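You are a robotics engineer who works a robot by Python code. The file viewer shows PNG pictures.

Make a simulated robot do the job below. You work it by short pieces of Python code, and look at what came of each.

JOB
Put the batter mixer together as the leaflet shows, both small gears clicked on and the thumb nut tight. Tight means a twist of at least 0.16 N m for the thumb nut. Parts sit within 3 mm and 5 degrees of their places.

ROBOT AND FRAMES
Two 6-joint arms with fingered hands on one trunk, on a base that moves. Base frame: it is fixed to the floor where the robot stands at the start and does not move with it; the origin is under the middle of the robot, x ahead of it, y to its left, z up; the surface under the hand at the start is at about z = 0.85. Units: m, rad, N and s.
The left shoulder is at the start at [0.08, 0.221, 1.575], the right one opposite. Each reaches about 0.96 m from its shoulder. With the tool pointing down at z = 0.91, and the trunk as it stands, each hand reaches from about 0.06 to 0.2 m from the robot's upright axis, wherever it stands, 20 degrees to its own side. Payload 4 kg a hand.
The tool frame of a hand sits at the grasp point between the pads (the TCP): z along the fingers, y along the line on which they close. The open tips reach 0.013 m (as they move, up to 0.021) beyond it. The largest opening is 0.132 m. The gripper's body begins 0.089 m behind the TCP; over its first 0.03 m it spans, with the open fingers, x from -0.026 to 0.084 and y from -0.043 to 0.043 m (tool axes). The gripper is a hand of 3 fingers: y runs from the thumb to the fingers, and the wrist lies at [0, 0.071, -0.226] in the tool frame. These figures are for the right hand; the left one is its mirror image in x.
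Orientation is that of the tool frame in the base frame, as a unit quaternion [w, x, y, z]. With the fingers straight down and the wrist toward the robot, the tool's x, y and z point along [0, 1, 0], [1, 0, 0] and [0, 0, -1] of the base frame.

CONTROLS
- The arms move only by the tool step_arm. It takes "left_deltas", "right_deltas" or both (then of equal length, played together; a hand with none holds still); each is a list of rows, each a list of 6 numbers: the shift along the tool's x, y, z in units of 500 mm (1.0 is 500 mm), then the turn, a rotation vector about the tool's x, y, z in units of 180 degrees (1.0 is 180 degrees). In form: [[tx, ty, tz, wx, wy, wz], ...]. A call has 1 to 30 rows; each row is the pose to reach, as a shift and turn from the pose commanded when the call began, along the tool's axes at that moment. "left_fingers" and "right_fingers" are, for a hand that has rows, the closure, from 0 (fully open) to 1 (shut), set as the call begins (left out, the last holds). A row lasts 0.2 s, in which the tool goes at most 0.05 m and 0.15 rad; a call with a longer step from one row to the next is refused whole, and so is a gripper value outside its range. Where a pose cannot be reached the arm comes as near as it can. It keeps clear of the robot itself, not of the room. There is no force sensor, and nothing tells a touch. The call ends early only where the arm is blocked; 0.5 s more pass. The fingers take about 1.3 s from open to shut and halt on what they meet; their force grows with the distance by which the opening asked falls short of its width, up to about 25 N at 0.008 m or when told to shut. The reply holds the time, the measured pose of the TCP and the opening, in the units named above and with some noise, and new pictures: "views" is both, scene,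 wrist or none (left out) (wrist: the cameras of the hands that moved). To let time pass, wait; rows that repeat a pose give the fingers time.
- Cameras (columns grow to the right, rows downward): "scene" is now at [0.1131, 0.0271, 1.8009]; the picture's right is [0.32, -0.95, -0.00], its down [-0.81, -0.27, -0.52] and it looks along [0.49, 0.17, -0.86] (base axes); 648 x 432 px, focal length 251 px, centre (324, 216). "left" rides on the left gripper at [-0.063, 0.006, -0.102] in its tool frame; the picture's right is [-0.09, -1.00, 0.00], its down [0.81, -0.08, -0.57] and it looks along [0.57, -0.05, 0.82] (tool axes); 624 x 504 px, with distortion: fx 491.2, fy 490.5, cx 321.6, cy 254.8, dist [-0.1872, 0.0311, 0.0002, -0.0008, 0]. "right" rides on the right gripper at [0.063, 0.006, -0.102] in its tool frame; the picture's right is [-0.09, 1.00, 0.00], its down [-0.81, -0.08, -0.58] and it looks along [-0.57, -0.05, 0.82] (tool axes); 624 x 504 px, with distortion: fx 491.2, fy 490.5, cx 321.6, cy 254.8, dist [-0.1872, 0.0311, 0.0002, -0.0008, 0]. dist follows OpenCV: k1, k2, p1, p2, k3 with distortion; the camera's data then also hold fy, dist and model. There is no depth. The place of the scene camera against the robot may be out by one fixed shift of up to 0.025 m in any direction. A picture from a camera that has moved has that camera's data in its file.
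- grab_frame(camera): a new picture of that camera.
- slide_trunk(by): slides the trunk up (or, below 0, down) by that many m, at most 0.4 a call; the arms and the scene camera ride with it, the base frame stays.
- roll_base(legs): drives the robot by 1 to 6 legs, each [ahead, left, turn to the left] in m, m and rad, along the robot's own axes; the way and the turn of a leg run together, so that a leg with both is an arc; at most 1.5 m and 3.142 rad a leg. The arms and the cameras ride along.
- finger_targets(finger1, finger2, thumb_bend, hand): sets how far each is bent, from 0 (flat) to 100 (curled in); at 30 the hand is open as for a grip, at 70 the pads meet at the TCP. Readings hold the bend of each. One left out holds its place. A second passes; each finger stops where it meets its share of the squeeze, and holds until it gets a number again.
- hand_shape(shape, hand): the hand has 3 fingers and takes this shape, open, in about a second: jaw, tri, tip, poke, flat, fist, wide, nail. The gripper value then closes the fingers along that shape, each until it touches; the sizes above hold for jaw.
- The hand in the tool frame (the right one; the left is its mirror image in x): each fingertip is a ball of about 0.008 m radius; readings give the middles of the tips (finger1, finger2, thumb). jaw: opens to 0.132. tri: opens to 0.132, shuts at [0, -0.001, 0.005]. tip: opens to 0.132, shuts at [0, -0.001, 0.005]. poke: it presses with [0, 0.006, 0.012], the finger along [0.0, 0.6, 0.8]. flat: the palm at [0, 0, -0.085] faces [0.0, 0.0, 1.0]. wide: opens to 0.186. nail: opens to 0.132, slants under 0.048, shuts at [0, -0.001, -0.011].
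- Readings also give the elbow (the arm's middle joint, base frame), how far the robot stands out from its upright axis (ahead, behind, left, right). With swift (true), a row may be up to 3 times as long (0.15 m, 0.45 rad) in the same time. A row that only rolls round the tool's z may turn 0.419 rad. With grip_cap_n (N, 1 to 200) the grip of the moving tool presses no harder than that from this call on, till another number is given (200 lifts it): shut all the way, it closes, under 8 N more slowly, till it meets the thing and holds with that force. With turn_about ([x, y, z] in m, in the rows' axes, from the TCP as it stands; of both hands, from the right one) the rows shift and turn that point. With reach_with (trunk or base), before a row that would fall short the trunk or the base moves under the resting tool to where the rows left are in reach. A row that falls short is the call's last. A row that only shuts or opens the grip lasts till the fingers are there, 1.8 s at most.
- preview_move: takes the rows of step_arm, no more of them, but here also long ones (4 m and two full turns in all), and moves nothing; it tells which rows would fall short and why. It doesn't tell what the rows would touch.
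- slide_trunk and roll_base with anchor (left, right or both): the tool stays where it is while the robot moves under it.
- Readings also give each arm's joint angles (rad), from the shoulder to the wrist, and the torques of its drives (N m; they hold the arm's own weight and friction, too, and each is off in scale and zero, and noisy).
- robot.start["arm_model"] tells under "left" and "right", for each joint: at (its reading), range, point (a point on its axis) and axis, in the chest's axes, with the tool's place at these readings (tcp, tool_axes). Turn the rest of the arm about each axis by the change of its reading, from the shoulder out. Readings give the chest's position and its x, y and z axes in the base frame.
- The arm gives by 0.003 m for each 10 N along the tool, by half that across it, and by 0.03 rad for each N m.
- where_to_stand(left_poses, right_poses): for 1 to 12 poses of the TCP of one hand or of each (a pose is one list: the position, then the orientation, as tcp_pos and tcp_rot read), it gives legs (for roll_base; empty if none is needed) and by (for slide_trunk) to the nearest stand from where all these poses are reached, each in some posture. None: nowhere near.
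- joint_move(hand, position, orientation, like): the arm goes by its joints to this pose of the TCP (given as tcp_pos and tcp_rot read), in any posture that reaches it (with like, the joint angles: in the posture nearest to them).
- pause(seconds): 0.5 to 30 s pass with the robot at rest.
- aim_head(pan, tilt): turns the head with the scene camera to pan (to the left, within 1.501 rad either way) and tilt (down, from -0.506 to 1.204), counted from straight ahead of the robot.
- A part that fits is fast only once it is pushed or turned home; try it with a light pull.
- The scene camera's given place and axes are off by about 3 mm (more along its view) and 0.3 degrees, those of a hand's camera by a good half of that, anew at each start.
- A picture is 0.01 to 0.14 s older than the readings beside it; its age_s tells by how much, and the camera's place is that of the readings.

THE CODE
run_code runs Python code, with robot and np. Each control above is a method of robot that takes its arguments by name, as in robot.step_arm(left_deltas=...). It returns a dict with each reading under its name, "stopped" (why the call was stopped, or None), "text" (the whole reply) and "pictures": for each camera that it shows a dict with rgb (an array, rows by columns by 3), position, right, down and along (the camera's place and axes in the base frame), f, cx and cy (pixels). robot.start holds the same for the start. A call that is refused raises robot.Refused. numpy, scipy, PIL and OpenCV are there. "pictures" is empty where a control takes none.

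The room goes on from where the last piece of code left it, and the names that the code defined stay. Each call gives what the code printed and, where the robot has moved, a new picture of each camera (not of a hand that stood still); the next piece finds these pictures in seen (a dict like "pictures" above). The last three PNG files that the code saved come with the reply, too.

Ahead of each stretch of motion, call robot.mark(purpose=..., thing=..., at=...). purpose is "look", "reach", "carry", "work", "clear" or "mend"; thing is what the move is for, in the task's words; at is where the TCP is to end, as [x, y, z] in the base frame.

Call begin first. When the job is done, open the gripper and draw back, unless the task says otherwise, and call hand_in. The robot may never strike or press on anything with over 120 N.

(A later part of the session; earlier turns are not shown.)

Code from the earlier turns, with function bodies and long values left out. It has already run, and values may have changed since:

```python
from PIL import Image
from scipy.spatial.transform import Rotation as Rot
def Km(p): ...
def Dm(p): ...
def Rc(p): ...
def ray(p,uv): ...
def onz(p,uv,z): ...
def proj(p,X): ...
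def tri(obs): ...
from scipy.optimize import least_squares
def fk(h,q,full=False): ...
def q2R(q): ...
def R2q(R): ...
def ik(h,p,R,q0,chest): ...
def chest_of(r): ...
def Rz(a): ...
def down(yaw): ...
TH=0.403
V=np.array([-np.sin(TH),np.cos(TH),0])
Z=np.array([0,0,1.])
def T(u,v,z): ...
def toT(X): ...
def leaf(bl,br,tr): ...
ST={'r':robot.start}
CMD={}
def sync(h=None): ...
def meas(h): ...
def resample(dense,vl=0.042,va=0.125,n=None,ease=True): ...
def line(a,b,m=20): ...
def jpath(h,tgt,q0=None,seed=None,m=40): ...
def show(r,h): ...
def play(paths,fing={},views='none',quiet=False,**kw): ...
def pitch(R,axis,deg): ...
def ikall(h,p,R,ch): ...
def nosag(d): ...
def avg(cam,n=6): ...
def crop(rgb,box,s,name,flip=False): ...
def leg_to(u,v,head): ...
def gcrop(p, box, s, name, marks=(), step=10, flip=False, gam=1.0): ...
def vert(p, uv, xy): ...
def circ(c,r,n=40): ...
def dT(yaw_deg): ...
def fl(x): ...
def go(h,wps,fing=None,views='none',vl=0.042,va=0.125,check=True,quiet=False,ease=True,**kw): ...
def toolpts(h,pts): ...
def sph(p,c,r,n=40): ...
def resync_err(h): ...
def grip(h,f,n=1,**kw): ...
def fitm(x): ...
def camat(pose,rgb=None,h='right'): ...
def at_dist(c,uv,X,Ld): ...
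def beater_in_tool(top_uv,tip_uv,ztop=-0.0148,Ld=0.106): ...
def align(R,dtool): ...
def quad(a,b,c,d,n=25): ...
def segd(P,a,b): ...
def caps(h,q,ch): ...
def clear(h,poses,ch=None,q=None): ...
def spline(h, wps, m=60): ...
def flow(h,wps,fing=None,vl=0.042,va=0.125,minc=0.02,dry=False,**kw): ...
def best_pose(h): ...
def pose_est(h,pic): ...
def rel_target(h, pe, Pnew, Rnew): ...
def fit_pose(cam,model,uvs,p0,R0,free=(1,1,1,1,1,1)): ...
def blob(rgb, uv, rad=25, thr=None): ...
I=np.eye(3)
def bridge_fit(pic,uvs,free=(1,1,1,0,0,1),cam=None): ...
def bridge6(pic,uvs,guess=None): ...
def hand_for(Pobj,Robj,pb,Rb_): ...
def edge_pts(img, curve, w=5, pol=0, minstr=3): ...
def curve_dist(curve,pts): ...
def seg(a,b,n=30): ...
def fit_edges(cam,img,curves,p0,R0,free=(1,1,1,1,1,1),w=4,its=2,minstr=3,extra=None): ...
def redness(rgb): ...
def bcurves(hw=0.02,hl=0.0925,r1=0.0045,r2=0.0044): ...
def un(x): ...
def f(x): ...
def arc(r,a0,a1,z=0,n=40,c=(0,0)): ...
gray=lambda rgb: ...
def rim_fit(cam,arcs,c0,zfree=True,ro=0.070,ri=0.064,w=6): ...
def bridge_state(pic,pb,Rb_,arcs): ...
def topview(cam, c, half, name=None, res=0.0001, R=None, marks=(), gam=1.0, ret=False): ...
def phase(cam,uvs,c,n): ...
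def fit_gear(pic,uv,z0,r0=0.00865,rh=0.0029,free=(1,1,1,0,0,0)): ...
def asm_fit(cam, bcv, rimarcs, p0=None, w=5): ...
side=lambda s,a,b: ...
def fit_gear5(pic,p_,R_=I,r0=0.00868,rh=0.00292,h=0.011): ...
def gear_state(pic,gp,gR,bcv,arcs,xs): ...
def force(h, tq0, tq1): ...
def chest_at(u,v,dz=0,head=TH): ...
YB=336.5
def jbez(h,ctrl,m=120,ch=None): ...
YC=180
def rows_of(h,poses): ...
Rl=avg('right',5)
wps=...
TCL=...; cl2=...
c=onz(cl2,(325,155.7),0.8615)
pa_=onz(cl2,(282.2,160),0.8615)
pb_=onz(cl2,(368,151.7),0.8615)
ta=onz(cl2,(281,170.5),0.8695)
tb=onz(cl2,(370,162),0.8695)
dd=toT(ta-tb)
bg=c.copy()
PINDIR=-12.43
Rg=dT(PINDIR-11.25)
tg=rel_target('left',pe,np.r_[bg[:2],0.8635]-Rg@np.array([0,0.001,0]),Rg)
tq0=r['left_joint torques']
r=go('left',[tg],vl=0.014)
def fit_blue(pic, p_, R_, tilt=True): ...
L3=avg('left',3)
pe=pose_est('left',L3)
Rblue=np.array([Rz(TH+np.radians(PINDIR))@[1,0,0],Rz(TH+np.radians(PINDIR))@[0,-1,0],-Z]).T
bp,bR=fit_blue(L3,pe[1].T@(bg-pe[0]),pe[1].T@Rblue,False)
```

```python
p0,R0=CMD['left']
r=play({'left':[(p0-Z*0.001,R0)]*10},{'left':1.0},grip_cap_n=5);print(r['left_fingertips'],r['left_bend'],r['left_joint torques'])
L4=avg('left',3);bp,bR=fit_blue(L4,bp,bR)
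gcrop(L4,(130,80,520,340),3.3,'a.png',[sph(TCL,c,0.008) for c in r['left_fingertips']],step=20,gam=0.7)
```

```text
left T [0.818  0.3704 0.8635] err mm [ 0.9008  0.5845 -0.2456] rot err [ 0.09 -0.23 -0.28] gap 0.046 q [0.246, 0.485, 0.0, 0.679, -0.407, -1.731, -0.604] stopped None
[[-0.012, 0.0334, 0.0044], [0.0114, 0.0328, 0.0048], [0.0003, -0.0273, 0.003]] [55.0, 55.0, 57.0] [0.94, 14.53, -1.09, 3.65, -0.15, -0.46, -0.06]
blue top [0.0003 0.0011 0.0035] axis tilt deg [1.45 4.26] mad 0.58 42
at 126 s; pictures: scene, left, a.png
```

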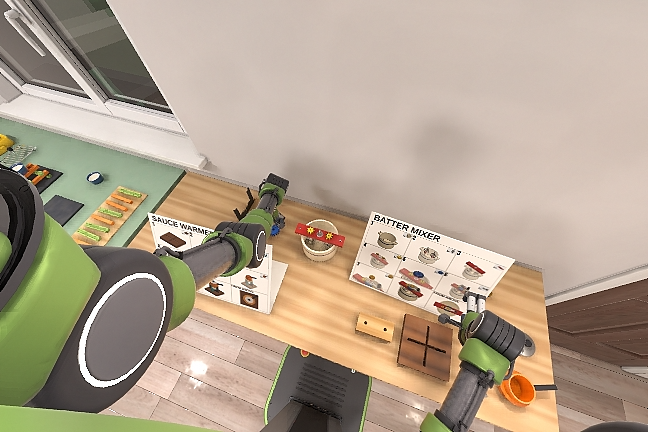

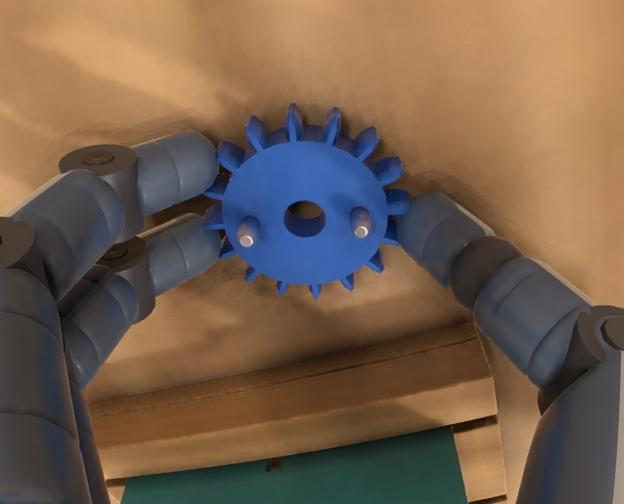

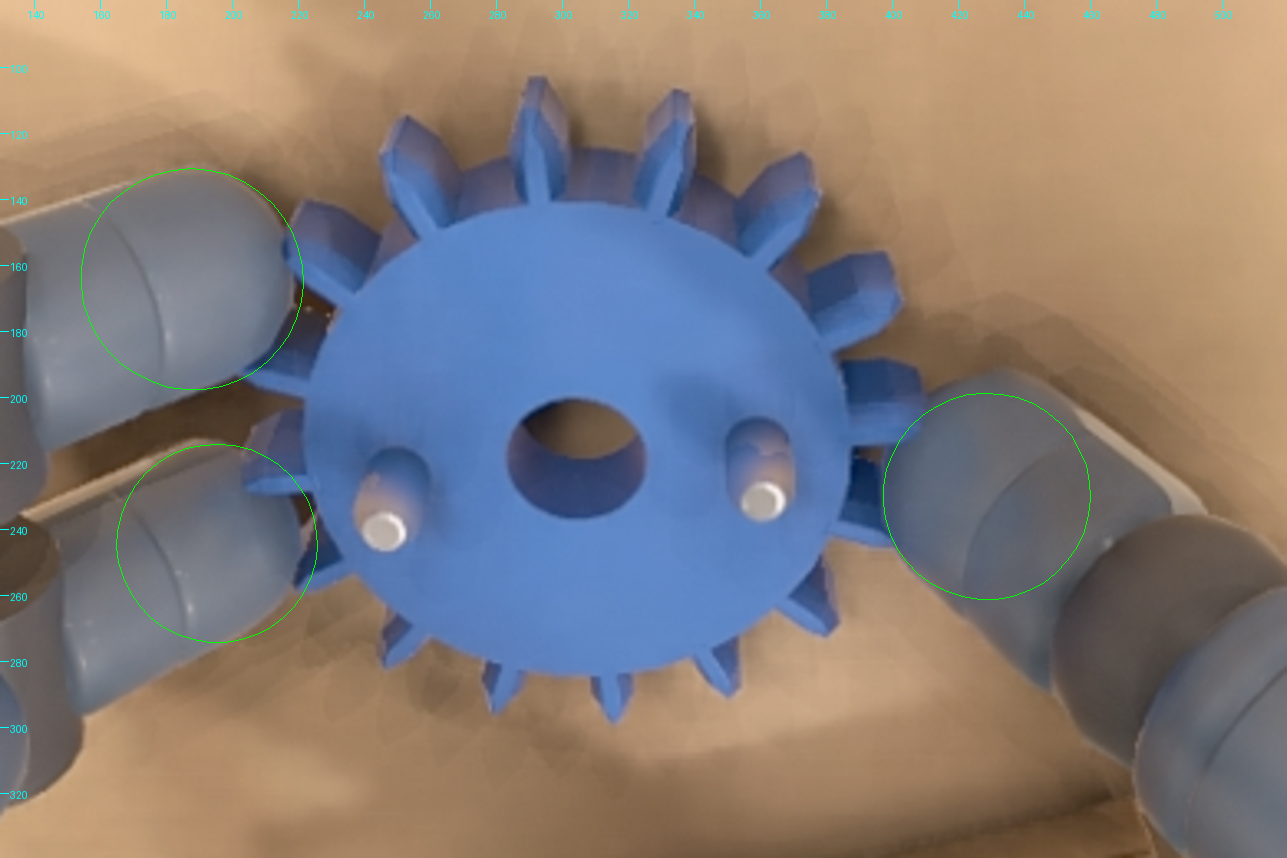

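```python
robot.mark(purpose='carry',thing='blue gear',at=fl(T(0.82,0.161,0.978)))
bp=onz(TCL,(304.3,218.3),0.0025);bR=pe[1].T@Rblue;bp,bR=fit_blue(L4,bp,bR)
p0,R0=CMD['left']
r=play({'left':[(p0+Z*z,R0) for z in (0.002,0.005,0.010,0.016,0.022)]});print(r['left_fingertips'],r['left_bend'])
L5=avg('left',3)
gcrop(L5,(130,80,520,340),3.3,'a.png',step=20,gam=0.7)
bp,bR=fit_blue(L5,bp,bR)
```

```text
blue top [-0.0006  0.0045  0.0019] axis tilt deg [ 0.3  -1.03] mad 0.09 136
left T [0.8167 0.3685 0.8852] err mm [-0.4219 -1.2432 -0.5456] rot err [ 0.01 -0.15 -0.12] gap 0.0456 q [0.244, 0.435, 0.0, 0.831, -0.417, -1.829, -0.644] stopped None
[[-0.012, 0.0334, 0.0044], [0.0114, 0.0328, 0.0048], [0.0003, -0.0273, 0.003]] [55.0, 55.0, 57.0]
blue top [-0.0006  0.0044  0.002 ] axis tilt deg [ 1.17 -1.34] mad 0.08 136
at 128 s; pictures: scene, left, a.png
```

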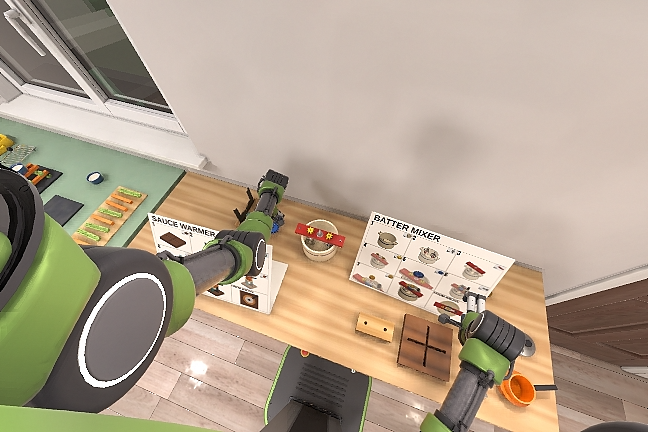

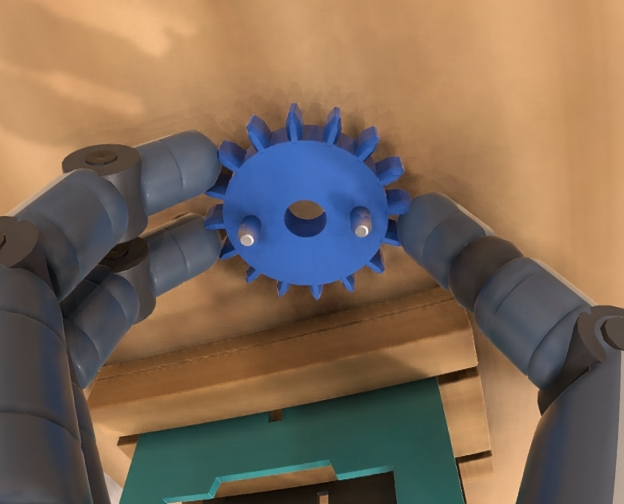

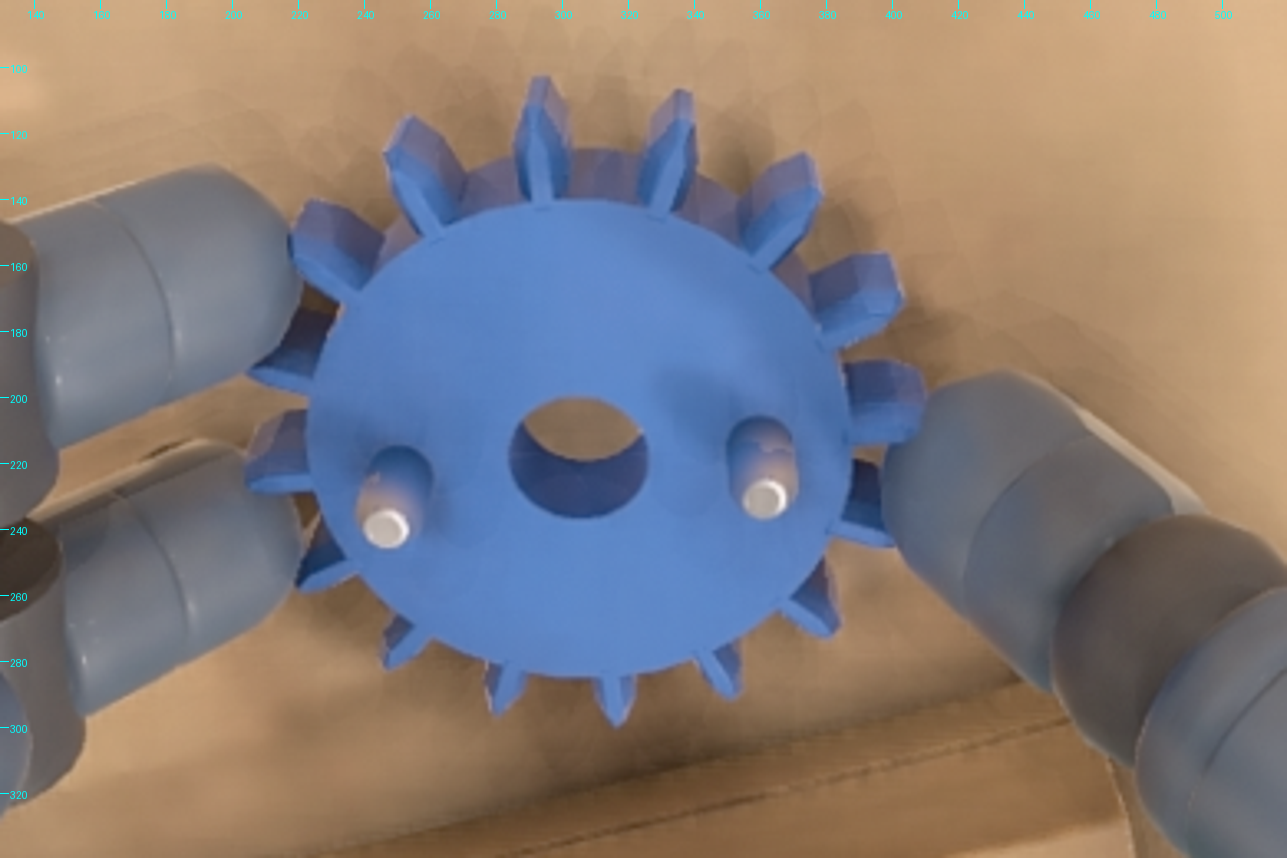

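```python
def pin_yaw(pic,bp,bR,uvA,uvB):
    # pin tops (8 mm above the face); returns the frame turned so that x runs from B to A
    n=bR[:,2];o=bp-n*0.008;X=[]
    for uv in (uvA,uvB):
        d=ray(TCL,uv);X.append(TCL['position']+d*((o-TCL['position'])@n)/(d@n))
    x=(X[0]-X[1]);print('pin spacing',np.linalg.norm(x).round(4),'mid off',((X[0]+X[1])/2-o)*1000);x/=np.linalg.norm(x);return np.array([x,np.cross(n,x),n]).T
bR=pin_yaw(L5,bp,bR,(246.5,239.3),(361.3,230.7))
def flat(deg): a=Rz(TH+np.radians(deg));return np.array([a@[1,0,0],a@[0,-1,0],-Z]).T
Rgear=flat(-90.5)
tp,Rn=hand_for(T(0.8190,0.1622,1.004),Rgear,bp,bR)
print(toT(tp),np.degrees(np.arctan2(*toT(Rn[:,1])[[1,0]])))
p0,R0=CMD['left']
wps=[(T(0.83,0.37,0.98),pitch(dT(322),V,-10)),(T(0.835,0.33,1.05),pitch(dT(295),V,-10)),(tp+T(0,0.03,0.04),pitch(Rn,V,-2)),(tp,Rn)]
P=flow('left',wps,dry=True,vl=0.03)
r=flow('left',wps,vl=0.03,minc=0.015)
if r:
    L6=avg('left',5);pe=pose_est('left',L6);cl6=camat(pe,L6['rgb'],'left')
    Image.fromarray(L6['rgb']).resize((1248,1008),Image.BICUBIC).save('a.png')
```

```text
pin spacing 0.0271 mid off [-0.1864 -0.023   0.0033]
[0.8205 0.1664 1.0059] -101.45947005924904
clearance {'sauce': (0.031, 'fore', 1), 'mixer': (0.083, 'fing', 13)} ik err 0.0 q end [-0.27  0.17  0.    1.58 -0.69 -1.77 -1.64]
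[0.8189 0.3695 0.8996]
[0.8224 0.3664 0.927 ]
[0.8251 0.3595 0.9525]
[0.8269 0.3496 0.9734]
[0.8279 0.3373 0.9903]
[0.8284 0.3229 1.0038]
[0.8283 0.3067 1.0145]
[0.8278 0.2888 1.0225]
[0.8269 0.2693 1.028 ]
[0.8256 0.2479 1.0308]
[0.8241 0.2244 1.0304]
[0.8222 0.198  1.0253]
[0.8207 0.1733 1.0128]
[0.8205 0.1664 1.0059]
clearance {'sauce': (0.031, 'fore', 1), 'mixer': (0.083, 'fing', 13)} ik err 0.0 q end [-0.27  0.17  0.    1.58 -0.69 -1.77 -1.64]
left T [0.821  0.1653 1.0038] err mm [ 0.443  -1.1411 -2.1277] rot err [0.3  0.04 0.09] gap 0.044 q [-0.274, 0.159, 0.0, 1.585, -0.693, -1.766, -1.63] stopped None
at 131 s; pictures: scene, left, a.png
```

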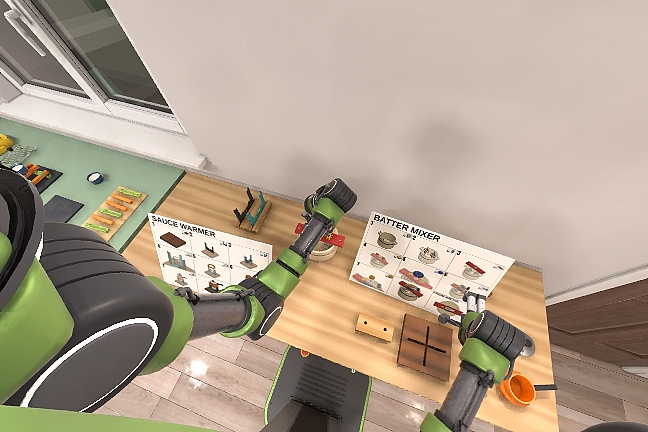

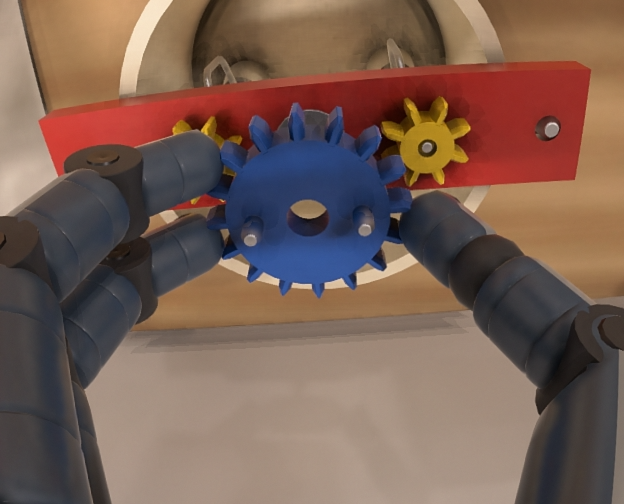

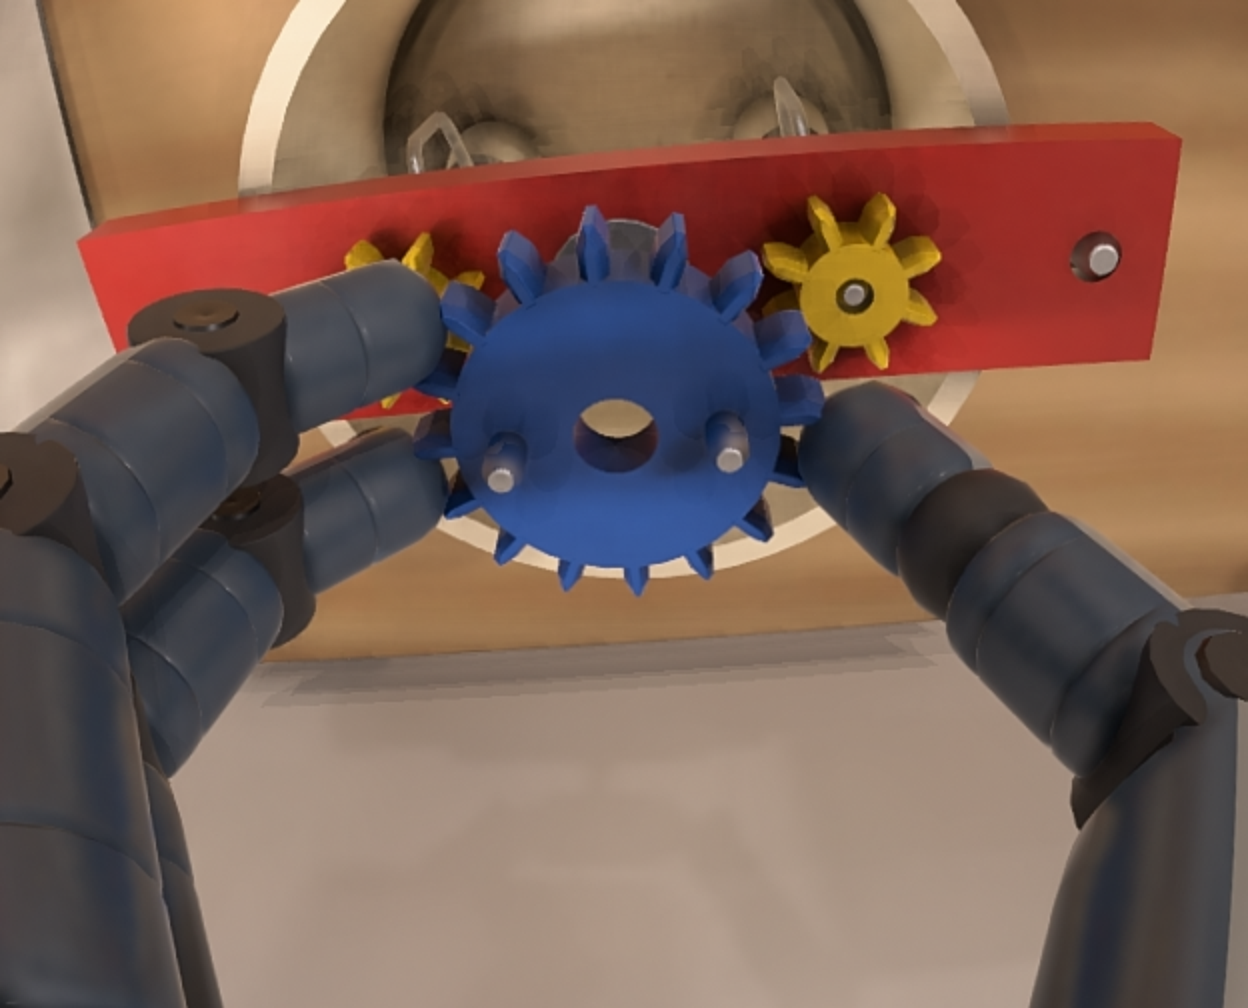

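```python
AMp=[(-0.0929,0.02,0),(-0.0929,-0.02,0),(0.0929,0.02,0),(-0.036,0,-0.0112),(-0.0929,0.02,0.012),(0.0929,0.02,0.012)]
uvs=[(590.3,69.8),(574.8,179.3),(39,120.2),(427.2,147.2),(577,61),(52,109.5)]
pa,Ra,e=fit_pose(cl6,AMp,uvs,T(0.82,0.161,0.952),dT(179.5),(1,1,1,0,0,1));print(toT(pa),e)
bcv=[seg((0.085,0.02,0.012),(-0.085,0.02,0.012),50),side(-1,-0.045,-0.088),seg((-0.0929,-0.017,0),(-0.0929,0.017,0),15),seg((0.0929,0.017,0),(0.0929,0.0,0),10)]
pa2,Ra2=asm_fit(cl6,bcv,[(110,160),(200,250)],pa);
bp,bR=fit_blue(L6,onz(TCL,(308,217.5),0.0025),bR);bR=pin_yaw(L6,bp,bR,(250,239),(365.3,228.7))
gw=pe[0]+pe[1]@(bp+bR[:,2]*0.011);print('gear bottom - post top',toT(gw-(pa+Z*0.032))*1000,toT(gw-(pa2+Z*0.032))*1000,'rot',toT(np.degrees(Rot.from_matrix(pe[1]@bR@Ra2.T).as_rotvec())))
gcrop(L6,(20,20,620,320),2.2,'a.png',[proj(cl6,pa2+c_@Ra2.T) for c_ in bcv+[circ((0,0,-0.0005),0.012),circ((-0.036,0,-0.0112),0.0087)]]+[proj(TCL,bp+circ((0,0,0),0.0206)@bR.T)],step=20,gam=0.7)
```

```text
[0.8178 0.1616 0.954 ] [ 1.4 -0.7  0.5  0.7 -1.  -0.1 -1.6  0.8 -0.9 -0.4  2.  -0.3]
asm [0.818  0.1618 0.9533] yaw -0.44 n [50, 30, 15, 10, 12, 13, 21, 24] res [0.0, 0.02, -0.8, 1.99, 0.37, 0.25, -0.06, -0.18]
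blue top [-0.0007  0.0037  0.0024] axis tilt deg [0.49 0.1 ] mad 0.21 129
pin spacing 0.0272 mid off [-0.4413 -0.0697  0.0039]
gear bottom - post top [1.1151 0.4886 4.6542] [0.9465 0.2555 5.3415] rot [-1.0013  0.8023  0.3098]
at 131 s; pictures: a.png
```

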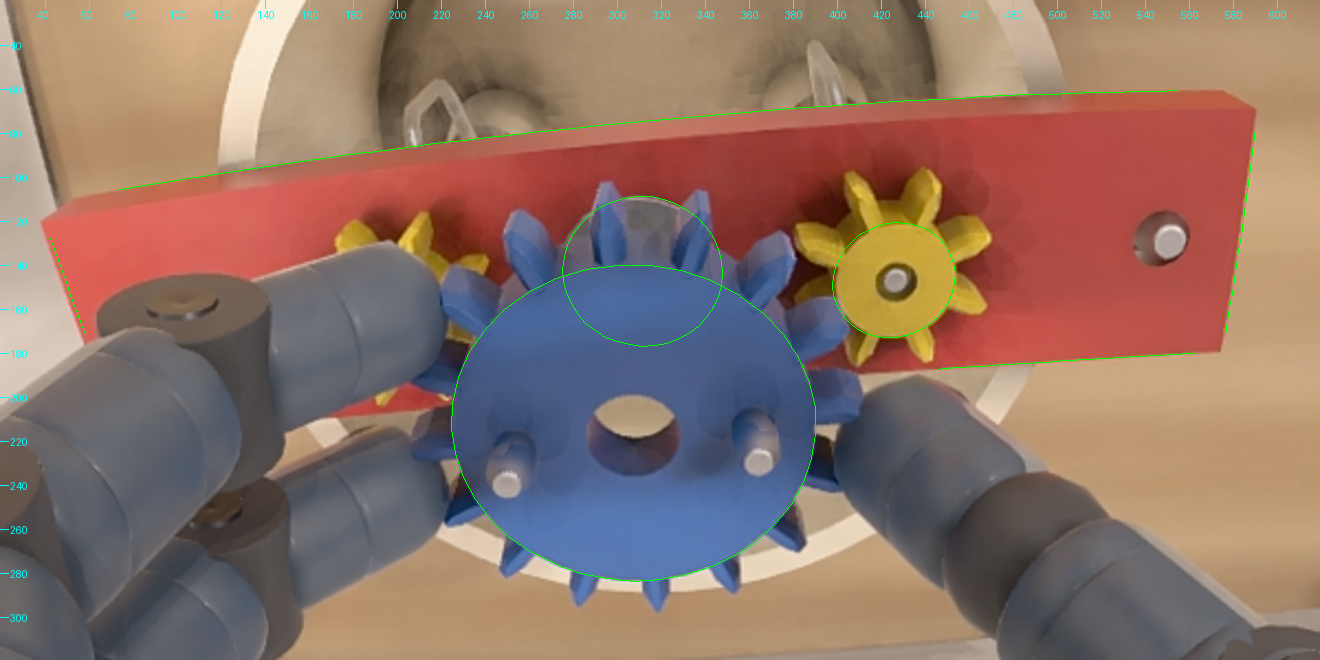

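```python
pa=(pa+pa2)/2
tp,Rn=hand_for(pa+Z*(0.032+0.011+0.002),Ra2,bp,bR)
w1=rel_target('left',pe,tp,Rn)
r=play({'left':[(w1[0]-Z*z,w1[1]) for z in (0,0.003,0.007,0.0105)]})
L7=avg('left',5);pe=pose_est('left',L7);cl7=camat(pe,L7['rgb'],'left')
bcv=[seg((0.08,0.02,0.012),(-0.08,0.02,0.012),50),side(-1,-0.06,-0.088),seg((-0.0927,-0.017,0),(-0.0927,0.017,0),15),seg((0.0927,0.019,0),(0.0927,0.005,0),10)]
pa,Ra=asm_fit(cl7,bcv,[(120,160),(200,240)],pa2,w=7);
bp,bR=fit_blue(L7,bp,bR)
gw=pe[0]+pe[1]@(bp+bR[:,2]*0.011);print('gear bottom - shoulder',toT(gw-(pa+Z*0.0215))*1000,'rot',toT(np.degrees(Rot.from_matrix(pe[1]@bR@Ra.T).as_rotvec())))
gcrop(L7,(10,20,624,320),2.2,'a.png',[proj(cl7,pa+c_@Ra.T) for c_ in bcv+[circ((0,0,-0.0005),0.012),circ((-0.036,0,-0.0112),0.0087)]]+[proj(TCL,bp+circ((0,0,0),0.0206)@bR.T)],step=20,gam=0.7)
gcrop(L7,(270,180,345,250),10,'b.png',[proj(cl7,pa+circ((0,0,-0.032),0.002)@Ra.T),proj(TCL,bp+circ((0,0,0),0.00525)@bR.T)],step=5,gam=0.7)
```

```text
left T [0.8192 0.1651 0.9915] err mm [-0.184  -0.7284 -1.0147] rot err [ 0.03 -0.1  -0.06] gap 0.044 q [-0.284, 0.145, 0.0, 1.562, -0.705, -1.735, -1.602] stopped None
asm [0.8185 0.1622 0.9533] yaw -0.47 n [50, 30, 15, 0, 7, 11, 20, 24] res [0.04, 0.02, -0.27, 0.33, 0.22, 0.09, -0.07]
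blue top [-0.0005  0.0038  0.0026] axis tilt deg [ 1.51 -0.12] mad 0.19 133
gear bottom - shoulder [-0.5752 -0.5099  3.5133] rot [-0.2086 -0.9567 -0.1572]
at 132 s; pictures: scene, left, a.png, b.png
```

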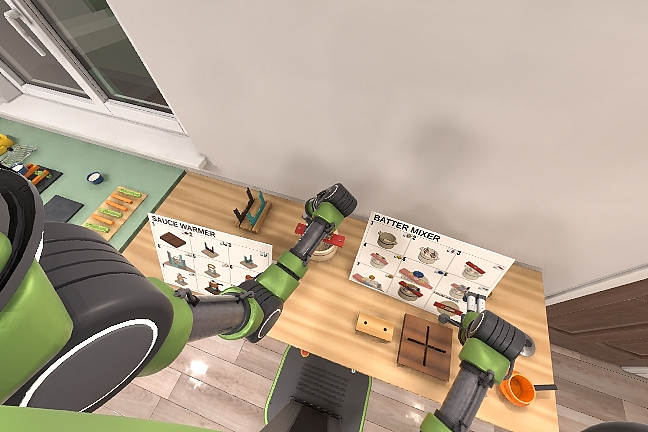

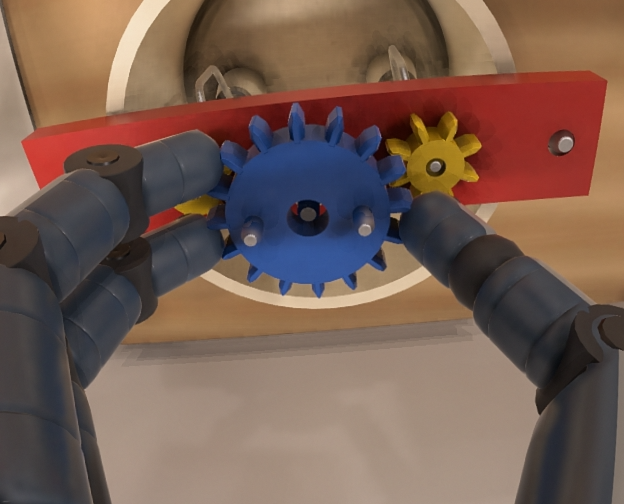

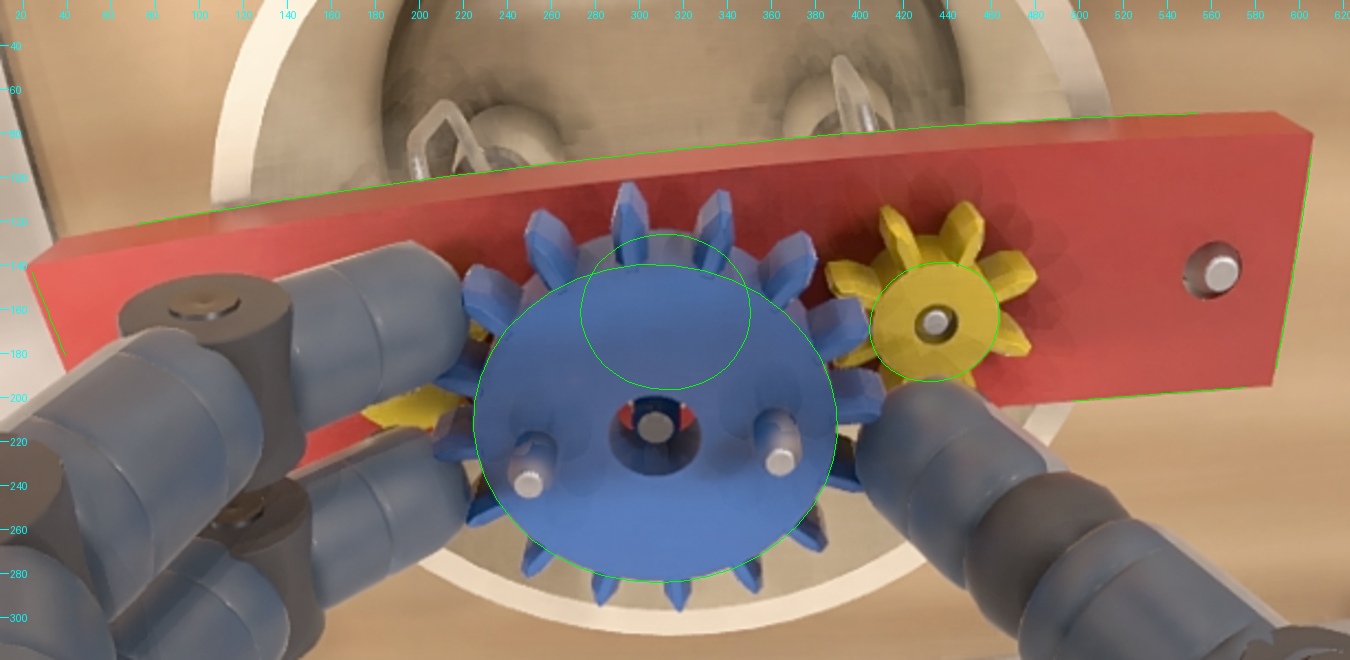

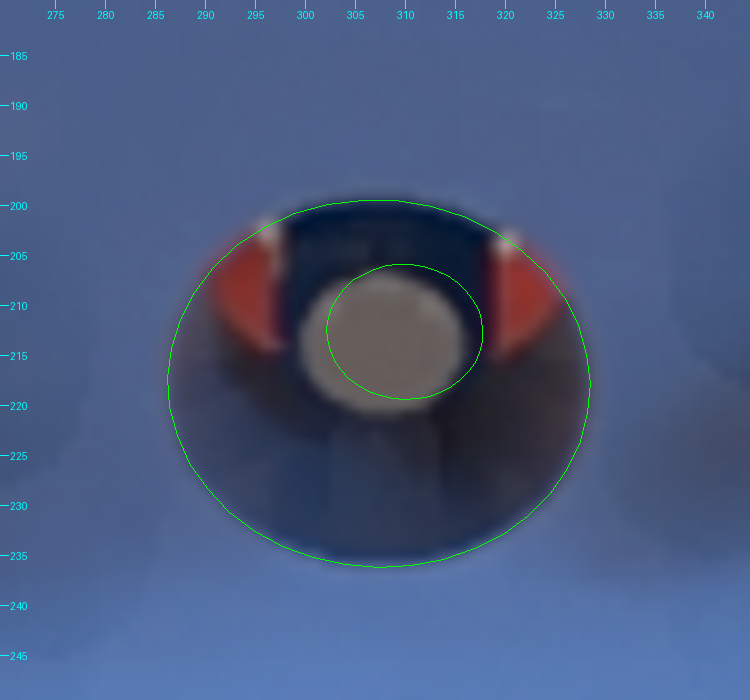

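```python
pt=onz(cl7,(307.7,214),pa[2]+0.032);print('gear - post',toT(gw-pt)*1000)
pc=np.r_[(0.7*pt+0.3*pa)[:2],pa[2]]
tp,Rn=hand_for(pc+Z*(0.0215+0.011+0.002),Ra,bp,bR)
w1=rel_target('left',pe,tp,Rn)
tq0=r['left_joint torques']
r=play({'left':[(w1[0]-Z*z,w1[1]) for z in (0,0.001,0.003,0.005,0.0075,0.0095)]});print(tq0,r['left_joint torques'],r['left_fingertips'])
L8=avg('left',5);pe=pose_est('left',L8);cl8=camat(pe,L8['rgb'],'left')
pa,Ra=asm_fit(cl8,bcv,[(120,160),(200,240)],pa,w=7);
bp,bR=fit_blue(L8,bp,bR)
gw=pe[0]+pe[1]@(bp+bR[:,2]*0.011);print('gear bottom - bridge top',toT(gw-pa)*1000,'rot',toT(np.degrees(Rot.from_matrix(pe[1]@bR@Ra.T).as_rotvec())))
gcrop(L8,(130,80,520,340),3.3,'a.png',step=20,gam=0.7)
```

```text
gear - post [-0.8764  0.1208 -6.9867]
left T [0.8199 0.165  0.9789] err mm [-0.4641 -0.8413 -2.5943] rot err [ 0.33  0.1  -0.11] gap 0.0441 q [-0.283, 0.159, 0.0, 1.511, -0.705, -1.717, -1.59] stopped None
[0.36, 12.03, -1.0, 6.94, -0.38, 0.16, 0.01] [0.8, 12.05, -0.97, 7.38, -0.61, 0.07, 0.0] [[-0.0116, 0.032, 0.0048], [0.0116, 0.0318, 0.0047], [-0.0001, -0.0294, 0.0047]]
asm [0.8181 0.1619 0.9522] yaw -0.45 n [50, 30, 13, 9, 7, 12, 20, 25] res [-0.01, -0.08, -0.09, 1.35, 0.13, 0.02, 0.04, -0.15]
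blue top [-0.0004  0.0039  0.0026] axis tilt deg [ 1.75 -0.1 ] mad 0.24 129
gear bottom - bridge top [ 0.7467 -0.0608 13.3289] rot [ 0.1704 -0.2181 -0.1891]
at 134 s; pictures: scene, left, a.png
```

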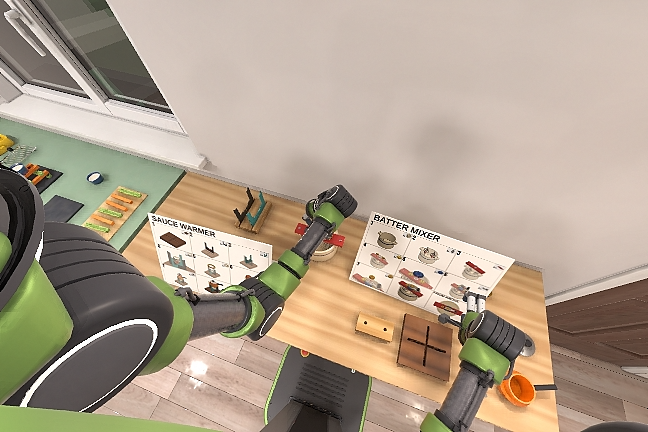

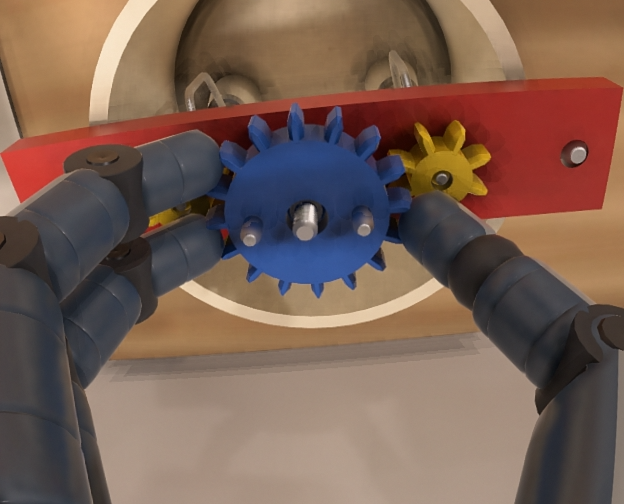

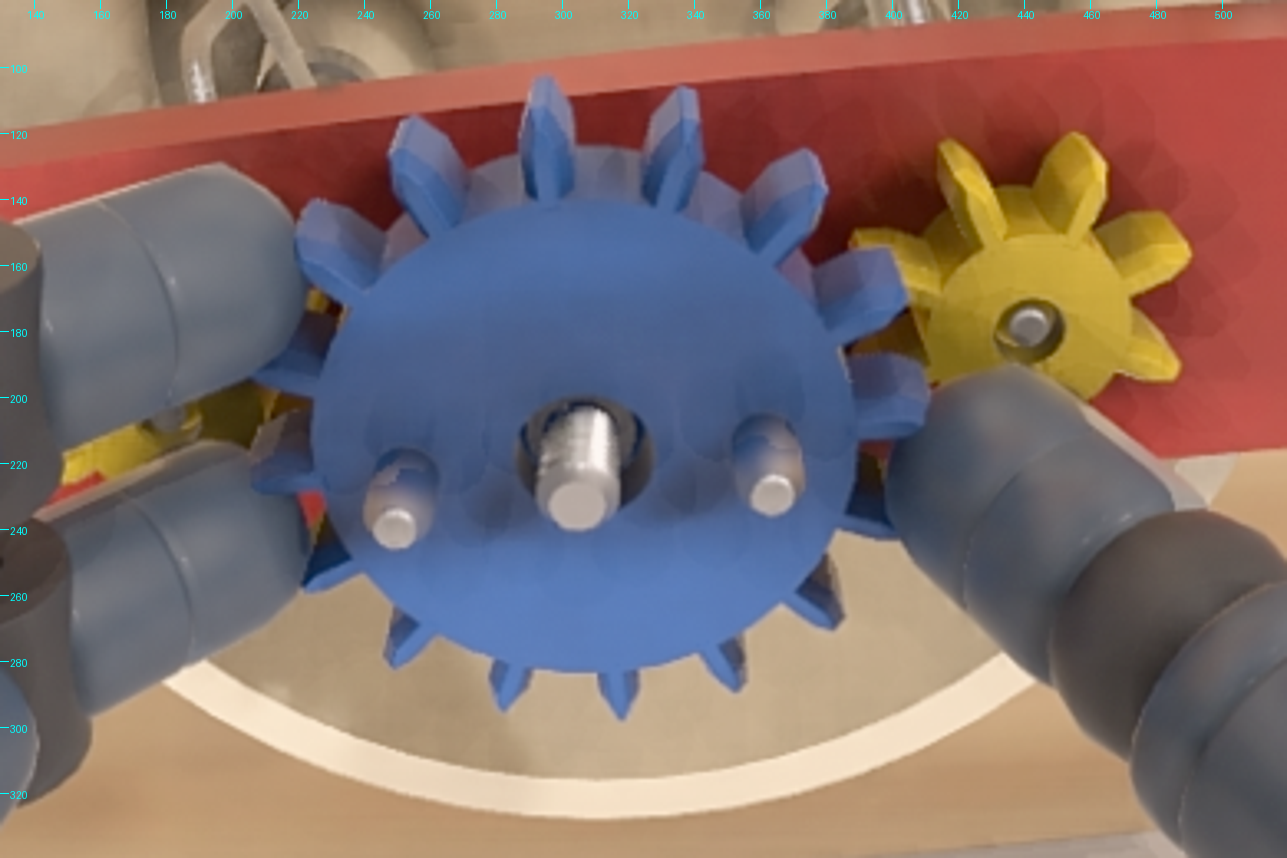

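```python
p0,R0=CMD['left']
robot.mark(purpose='clear',thing='blue gear',at=fl(p0+Z*0.035))
r=play({'left':[(p0+Z*z,R0) for z in (0,0,0.0005,0.002,0.006,0.015,0.027,0.033)]},{'left':0.585})
L9=avg('left',5);pe=pose_est('left',L9);cl9=camat(pe,L9['rgb'],'left')
gcrop(L9,(150,40,490,260),3.8,'a.png',step=20,gam=0.7)
```

```text
left T [0.8211 0.167  1.0138] err mm [ 0.7138  1.1568 -0.6943] rot err [ 0.33  0.1  -0.11] gap 0.0549 q [-0.281, 0.161, 0.0, 1.606, -0.716, -1.789, -1.655] stopped None
at 137 s; pictures: scene, left, a.png
```

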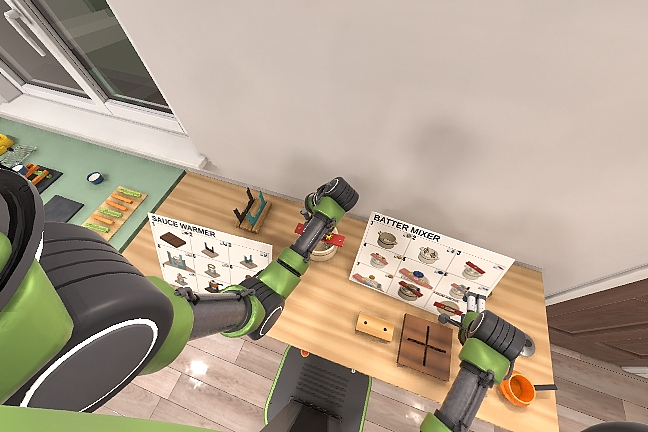

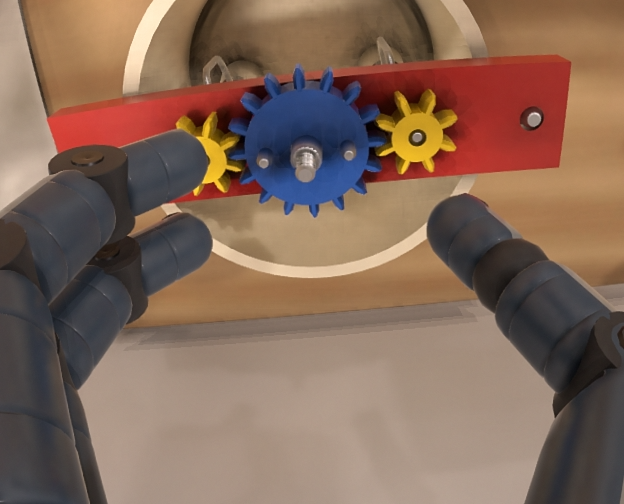

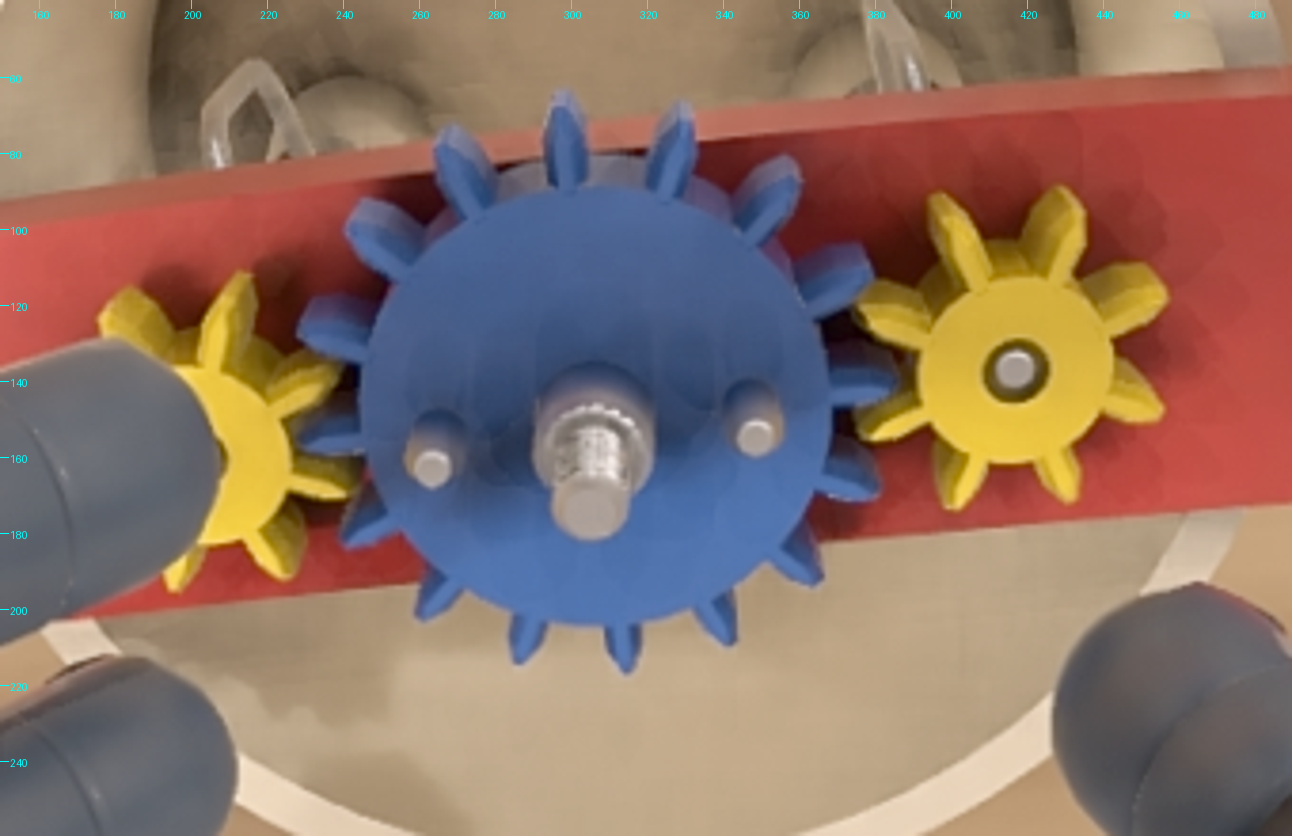

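```python
pa,Ra=asm_fit(cl9,bcv,[(110,160),(200,250)],pa,w=7)
bp,bR=fit_blue(L9,pe[1].T@(onz(cl9,(306,147),pa[2]+0.0115)-pe[0]),pe[1].T@Ra);bR=pin_yaw(L9,bp,bR,(263.3,162.7),(348.3,154.7))
print('gear top - bridge top',toT(pe[0]+pe[1]@bp-pa)*1000,'rot',toT(np.degrees(Rot.from_matrix(pe[1]@bR@Ra.T).as_rotvec())))
ch=chest_of(ST['r']);qR=np.array(ST['r']['right_joint angles'])
qpre,e=ik('right',T(0.571,-0.437,0.945),dT(YC),np.array([1.0,-0.4,0,2,0.5,-1.2,2.0]),ch);print(qR,qpre,e)
DR=jbez('right',[qR,[0.7,-0.55,0,2.25,0.3,-1.55,0.8],qpre]);PR=resample(DR,va=0.135);c1=clear('right',PR);print(len(PR))
for p,R in PR[::3]: print(toT(p))
DL=spline('left',[(T(0.82,0.20,1.07),dT(252)),(T(0.81,0.33,1.09),dT(235)),(T(0.79,0.42,1.09),pitch(dT(224),V,-5))]);PL=resample(DL);c2=clear('left',PL);print(len(PL))
```

```text
asm [0.8185 0.163  0.9535] yaw -0.43 n [48, 30, 15, 9, 11, 14, 22, 25] res [-0.03, -0.1, 0.15, 0.64, -0.15, -0.17, -0.03, -0.16]
blue top [0.0011 0.0052 0.0492] axis tilt deg [ 2.65 -0.31] mad 0.24 119
pin spacing 0.0271 mid off [-0.0147 -0.0275  0.0005]
gear top - bridge top [ 0.7167 -0.3292 10.716 ] rot [ 0.263  -1.1703 -0.4453]
[ 0.356 -0.459  0.     2.161 -0.103 -1.55  -0.33 ] [ 1.0644 -0.3631  0.      1.9296  0.6323 -1.2523  1.9674] 1.8854287792984247e-12
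clearance {'sauce': (0.436, 'upper', 24), 'mixer': (0.06, 'tip', 0)} ik err 0.0 q end [ 1.06 -0.36  0.    1.93  0.63 -1.25  1.97]
25
[ 0.6956 -0.3349  1.0245]
[ 0.6799 -0.3655  1.028 ]
[ 0.6584 -0.3932  1.025 ]
[ 0.6336 -0.4149  1.016 ]
[ 0.6087 -0.429   1.0022]
[ 0.5876 -0.4355  0.9857]
[ 0.5735 -0.4365  0.9688]
[ 0.5685 -0.4357  0.9539]
[ 0.571 -0.437  0.945]
clearance {'sauce': (0.068, 'fing', 7), 'mixer': (0.097, 'fing', 0)} ik err 0.0 q end [ 0.43  0.01  0.    1.99 -0.2  -1.27 -2.79]
8
at 137 s; pictures: none, as the robot has not moved
```

```python
robot.mark(purpose='reach',thing='crank',at=fl(T(0.571,-0.437,0.876)))
r=robot.hand_shape(shape='tri',hand='right');ST['r']=r
n=len(PR);PL=resample(DL,n=12);PL=PL+[PL[-1]]*(n-len(PL))
pv=robot.preview_move(left_deltas=rows_of('left',PL),right_deltas=rows_of('right',PR));print(pv['text'][:300])
if pv['text'].startswith('every row'):
    r=play({'left':PL,'right':PR},{'right':0.73})
    R50=avg('right',5);pe=pose_est('right',R50);c50=camat(pe,R50['rgb'])
    gcrop(R50,(100,0,624,330),2.5,'a.png',step=20,gam=0.8)
```

```text
right hand would fall short: row 1, 2, 3, 4, 5, 6, 7, 8, 9, 10, 11, 12, 13, 14, 15, 16, 17, 18, 19, 20, 21, 22, 23, 24, 25 (row 1: the arm would meet the robot's body; short by 0.006 m and 0.07 rad; another posture of the arm reaches the last pose; with reach_with the robot looks for a place from wh
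at 138 s; pictures: scene, right
```

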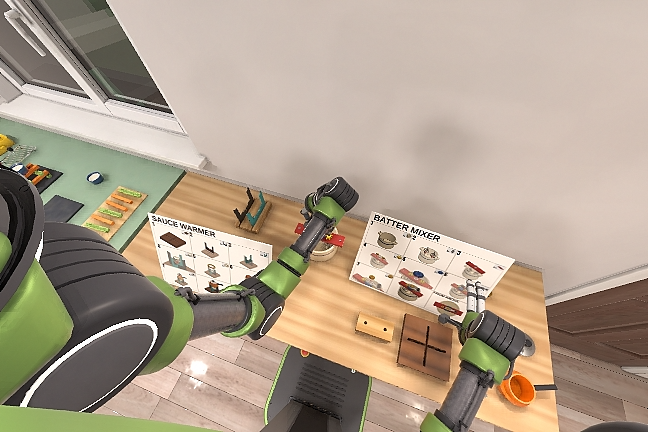

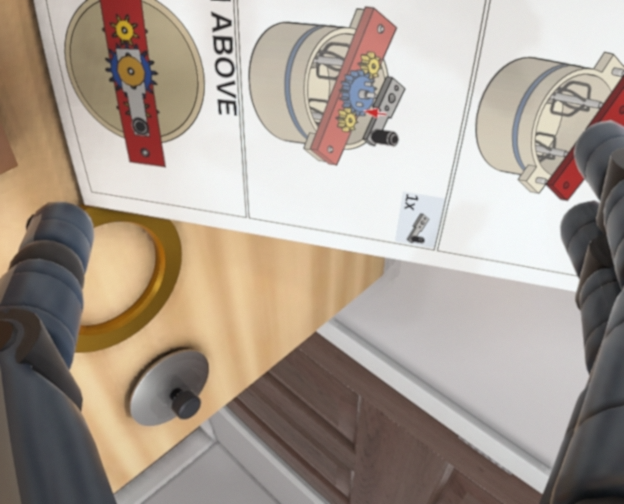

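```python
print(pv['text'])
qR=np.array(ST['r']['right_joint angles']);ch=chest_of(ST['r'])
def probe(qs):
    D=jbez('right',[qR]+qs);P=resample(D,n=30,ease=False)
    t=robot.preview_move(right_deltas=rows_of('right',P))['text'].split('\n')[0]; return t[:160]
for q1 in (0.35,0.7,0.9,1.1):
    for q2 in (-0.45,-0.35,-0.25,-0.15,-0.05):
        q=qR.copy();q[0]=q1;q[1]=q2; qm=qR.copy();qm[1]=max(q2,-0.1)
        print(q1,q2,fk('right',q,True)[2][3].round(3),probe([qm,q]))
```

```text
right hand would fall short: row 1, 2, 3, 4, 5, 6, 7, 8, 9, 10, 11, 12, 13, 14, 15, 16, 17, 18, 19, 20, 21, 22, 23, 24, 25 (row 1: the arm would meet the robot's body; short by 0.006 m and 0.07 rad; another posture of the arm reaches the last pose; with reach_with the robot looks for a place from which the rows are in reach)
left fingertips at the last pose, as now bent (base frame): [[0.538, 0.668, 1.082], [0.56, 0.659, 1.083], [0.577, 0.729, 1.088]]
right fingertips at the last pose, as now bent (base frame): [[0.636, -0.218, 0.939], [0.626, -0.196, 0.939], [0.764, -0.15, 0.939]]
0.35 -0.45 [-0.045 -0.177 -0.354] right hand would fall short: row 29, 30 (row 29: the arm would meet the robot's body; short by 0.004 m and 0.0 rad; the last pose is in reach with the trunk mov
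0.35 -0.35 [-0.012 -0.19  -0.365] every row is in reach
0.35 -0.25 [ 0.023 -0.202 -0.373] every row is in reach
0.35 -0.15 [ 0.058 -0.215 -0.376] every row is in reach
0.35 -0.05 [ 0.094 -0.228 -0.376] every row is in reach
0.7 -0.45 [-0.023 -0.139 -0.354] every row is in reach
0.7 -0.35 [ 0.005 -0.162 -0.365] every row is in reach
0.7 -0.25 [ 0.033 -0.186 -0.373] every row is in reach
0.7 -0.15 [ 0.062 -0.21  -0.376] every row is in reach
0.7 -0.05 [ 0.09  -0.234 -0.376] every row is in reach
0.9 -0.45 [-0.004 -0.121 -0.354] right hand would fall short: row 30 (row 30: the arm would meet the robot's body; short by 0.01 m and 0.017 rad; the last pose is in reach with the trunk moved 
0.9 -0.35 [ 0.018 -0.149 -0.365] every row is in reach
0.9 -0.25 [ 0.041 -0.178 -0.373] every row is in reach
0.9 -0.15 [ 0.064 -0.207 -0.376] every row is in reach
0.9 -0.05 [ 0.088 -0.237 -0.376] every row is in reach
1.1 -0.45 [ 0.017 -0.107 -0.354] every row is in reach
1.1 -0.35 [ 0.034 -0.139 -0.365] every row is in reach
1.1 -0.25 [ 0.05  -0.172 -0.372] every row is in reach
1.1 -0.15 [ 0.067 -0.205 -0.376] every row is in reach
1.1 -0.05 [ 0.084 -0.239 -0.376] every row is in reach
at 138 s; pictures: scene
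```

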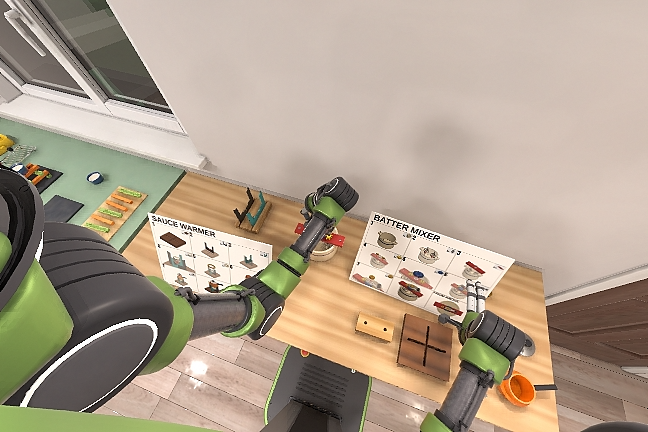

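```python
DR=jbez('right',[qR,[0.55,-0.33,0,2.12,0.1,-1.72,0.2],[0.9,-0.36,0,2.12,0.45,-1.55,1.3],qpre]);PR=resample(DR,va=0.135);c1=clear('right',PR);print(len(PR))
for p,R in PR[::3]: print(toT(p))
n=len(PR);PL=resample(DL,n=12);PL=PL+[PL[-1]]*(n-len(PL))
pv=robot.preview_move(left_deltas=rows_of('left',PL),right_deltas=rows_of('right',PR));print(pv['text'][:300])
if pv['text'].startswith('every row') and c1>0.03:
    r=play({'left':PL,'right':PR},{'right':0.73})
    R50=avg('right',5);pe=pose_est('right',R50);c50=camat(pe,R50['rgb'])
    gcrop(R50,(100,0,624,330),2.5,'a.png',step=20,gam=0.8)
```

```text
clearance {'sauce': (0.436, 'upper', 24), 'mixer': (0.057, 'tip', 1)} ik err 0.0 q end [ 1.06 -0.36  0.    1.93  0.63 -1.25  1.97]
25
[ 0.6989 -0.3367  1.0243]
[ 0.6973 -0.3777  1.0287]
[ 0.6827 -0.4145  1.0281]
[ 0.6592 -0.4426  1.0221]
[ 0.6318 -0.4595  1.0111]
[ 0.6057 -0.4646  0.9963]
[ 0.5853 -0.4596  0.9792]
[ 0.5736 -0.4479  0.9607]
[ 0.571 -0.437  0.945]
right hand would fall short: row 1, 2, 3, 4, 5, 6, 7, 8, 9, 10, 11, 12, 13, 14, 15, 16, 17, 18, 19, 20, 21, 22, 23, 24, 25 (row 1: the arm would meet the robot's body; short by 0.006 m and 0.052 rad; another posture of the arm reaches the last pose; with reach_with the robot looks for a place from w
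at 138 s; pictures: scene
```

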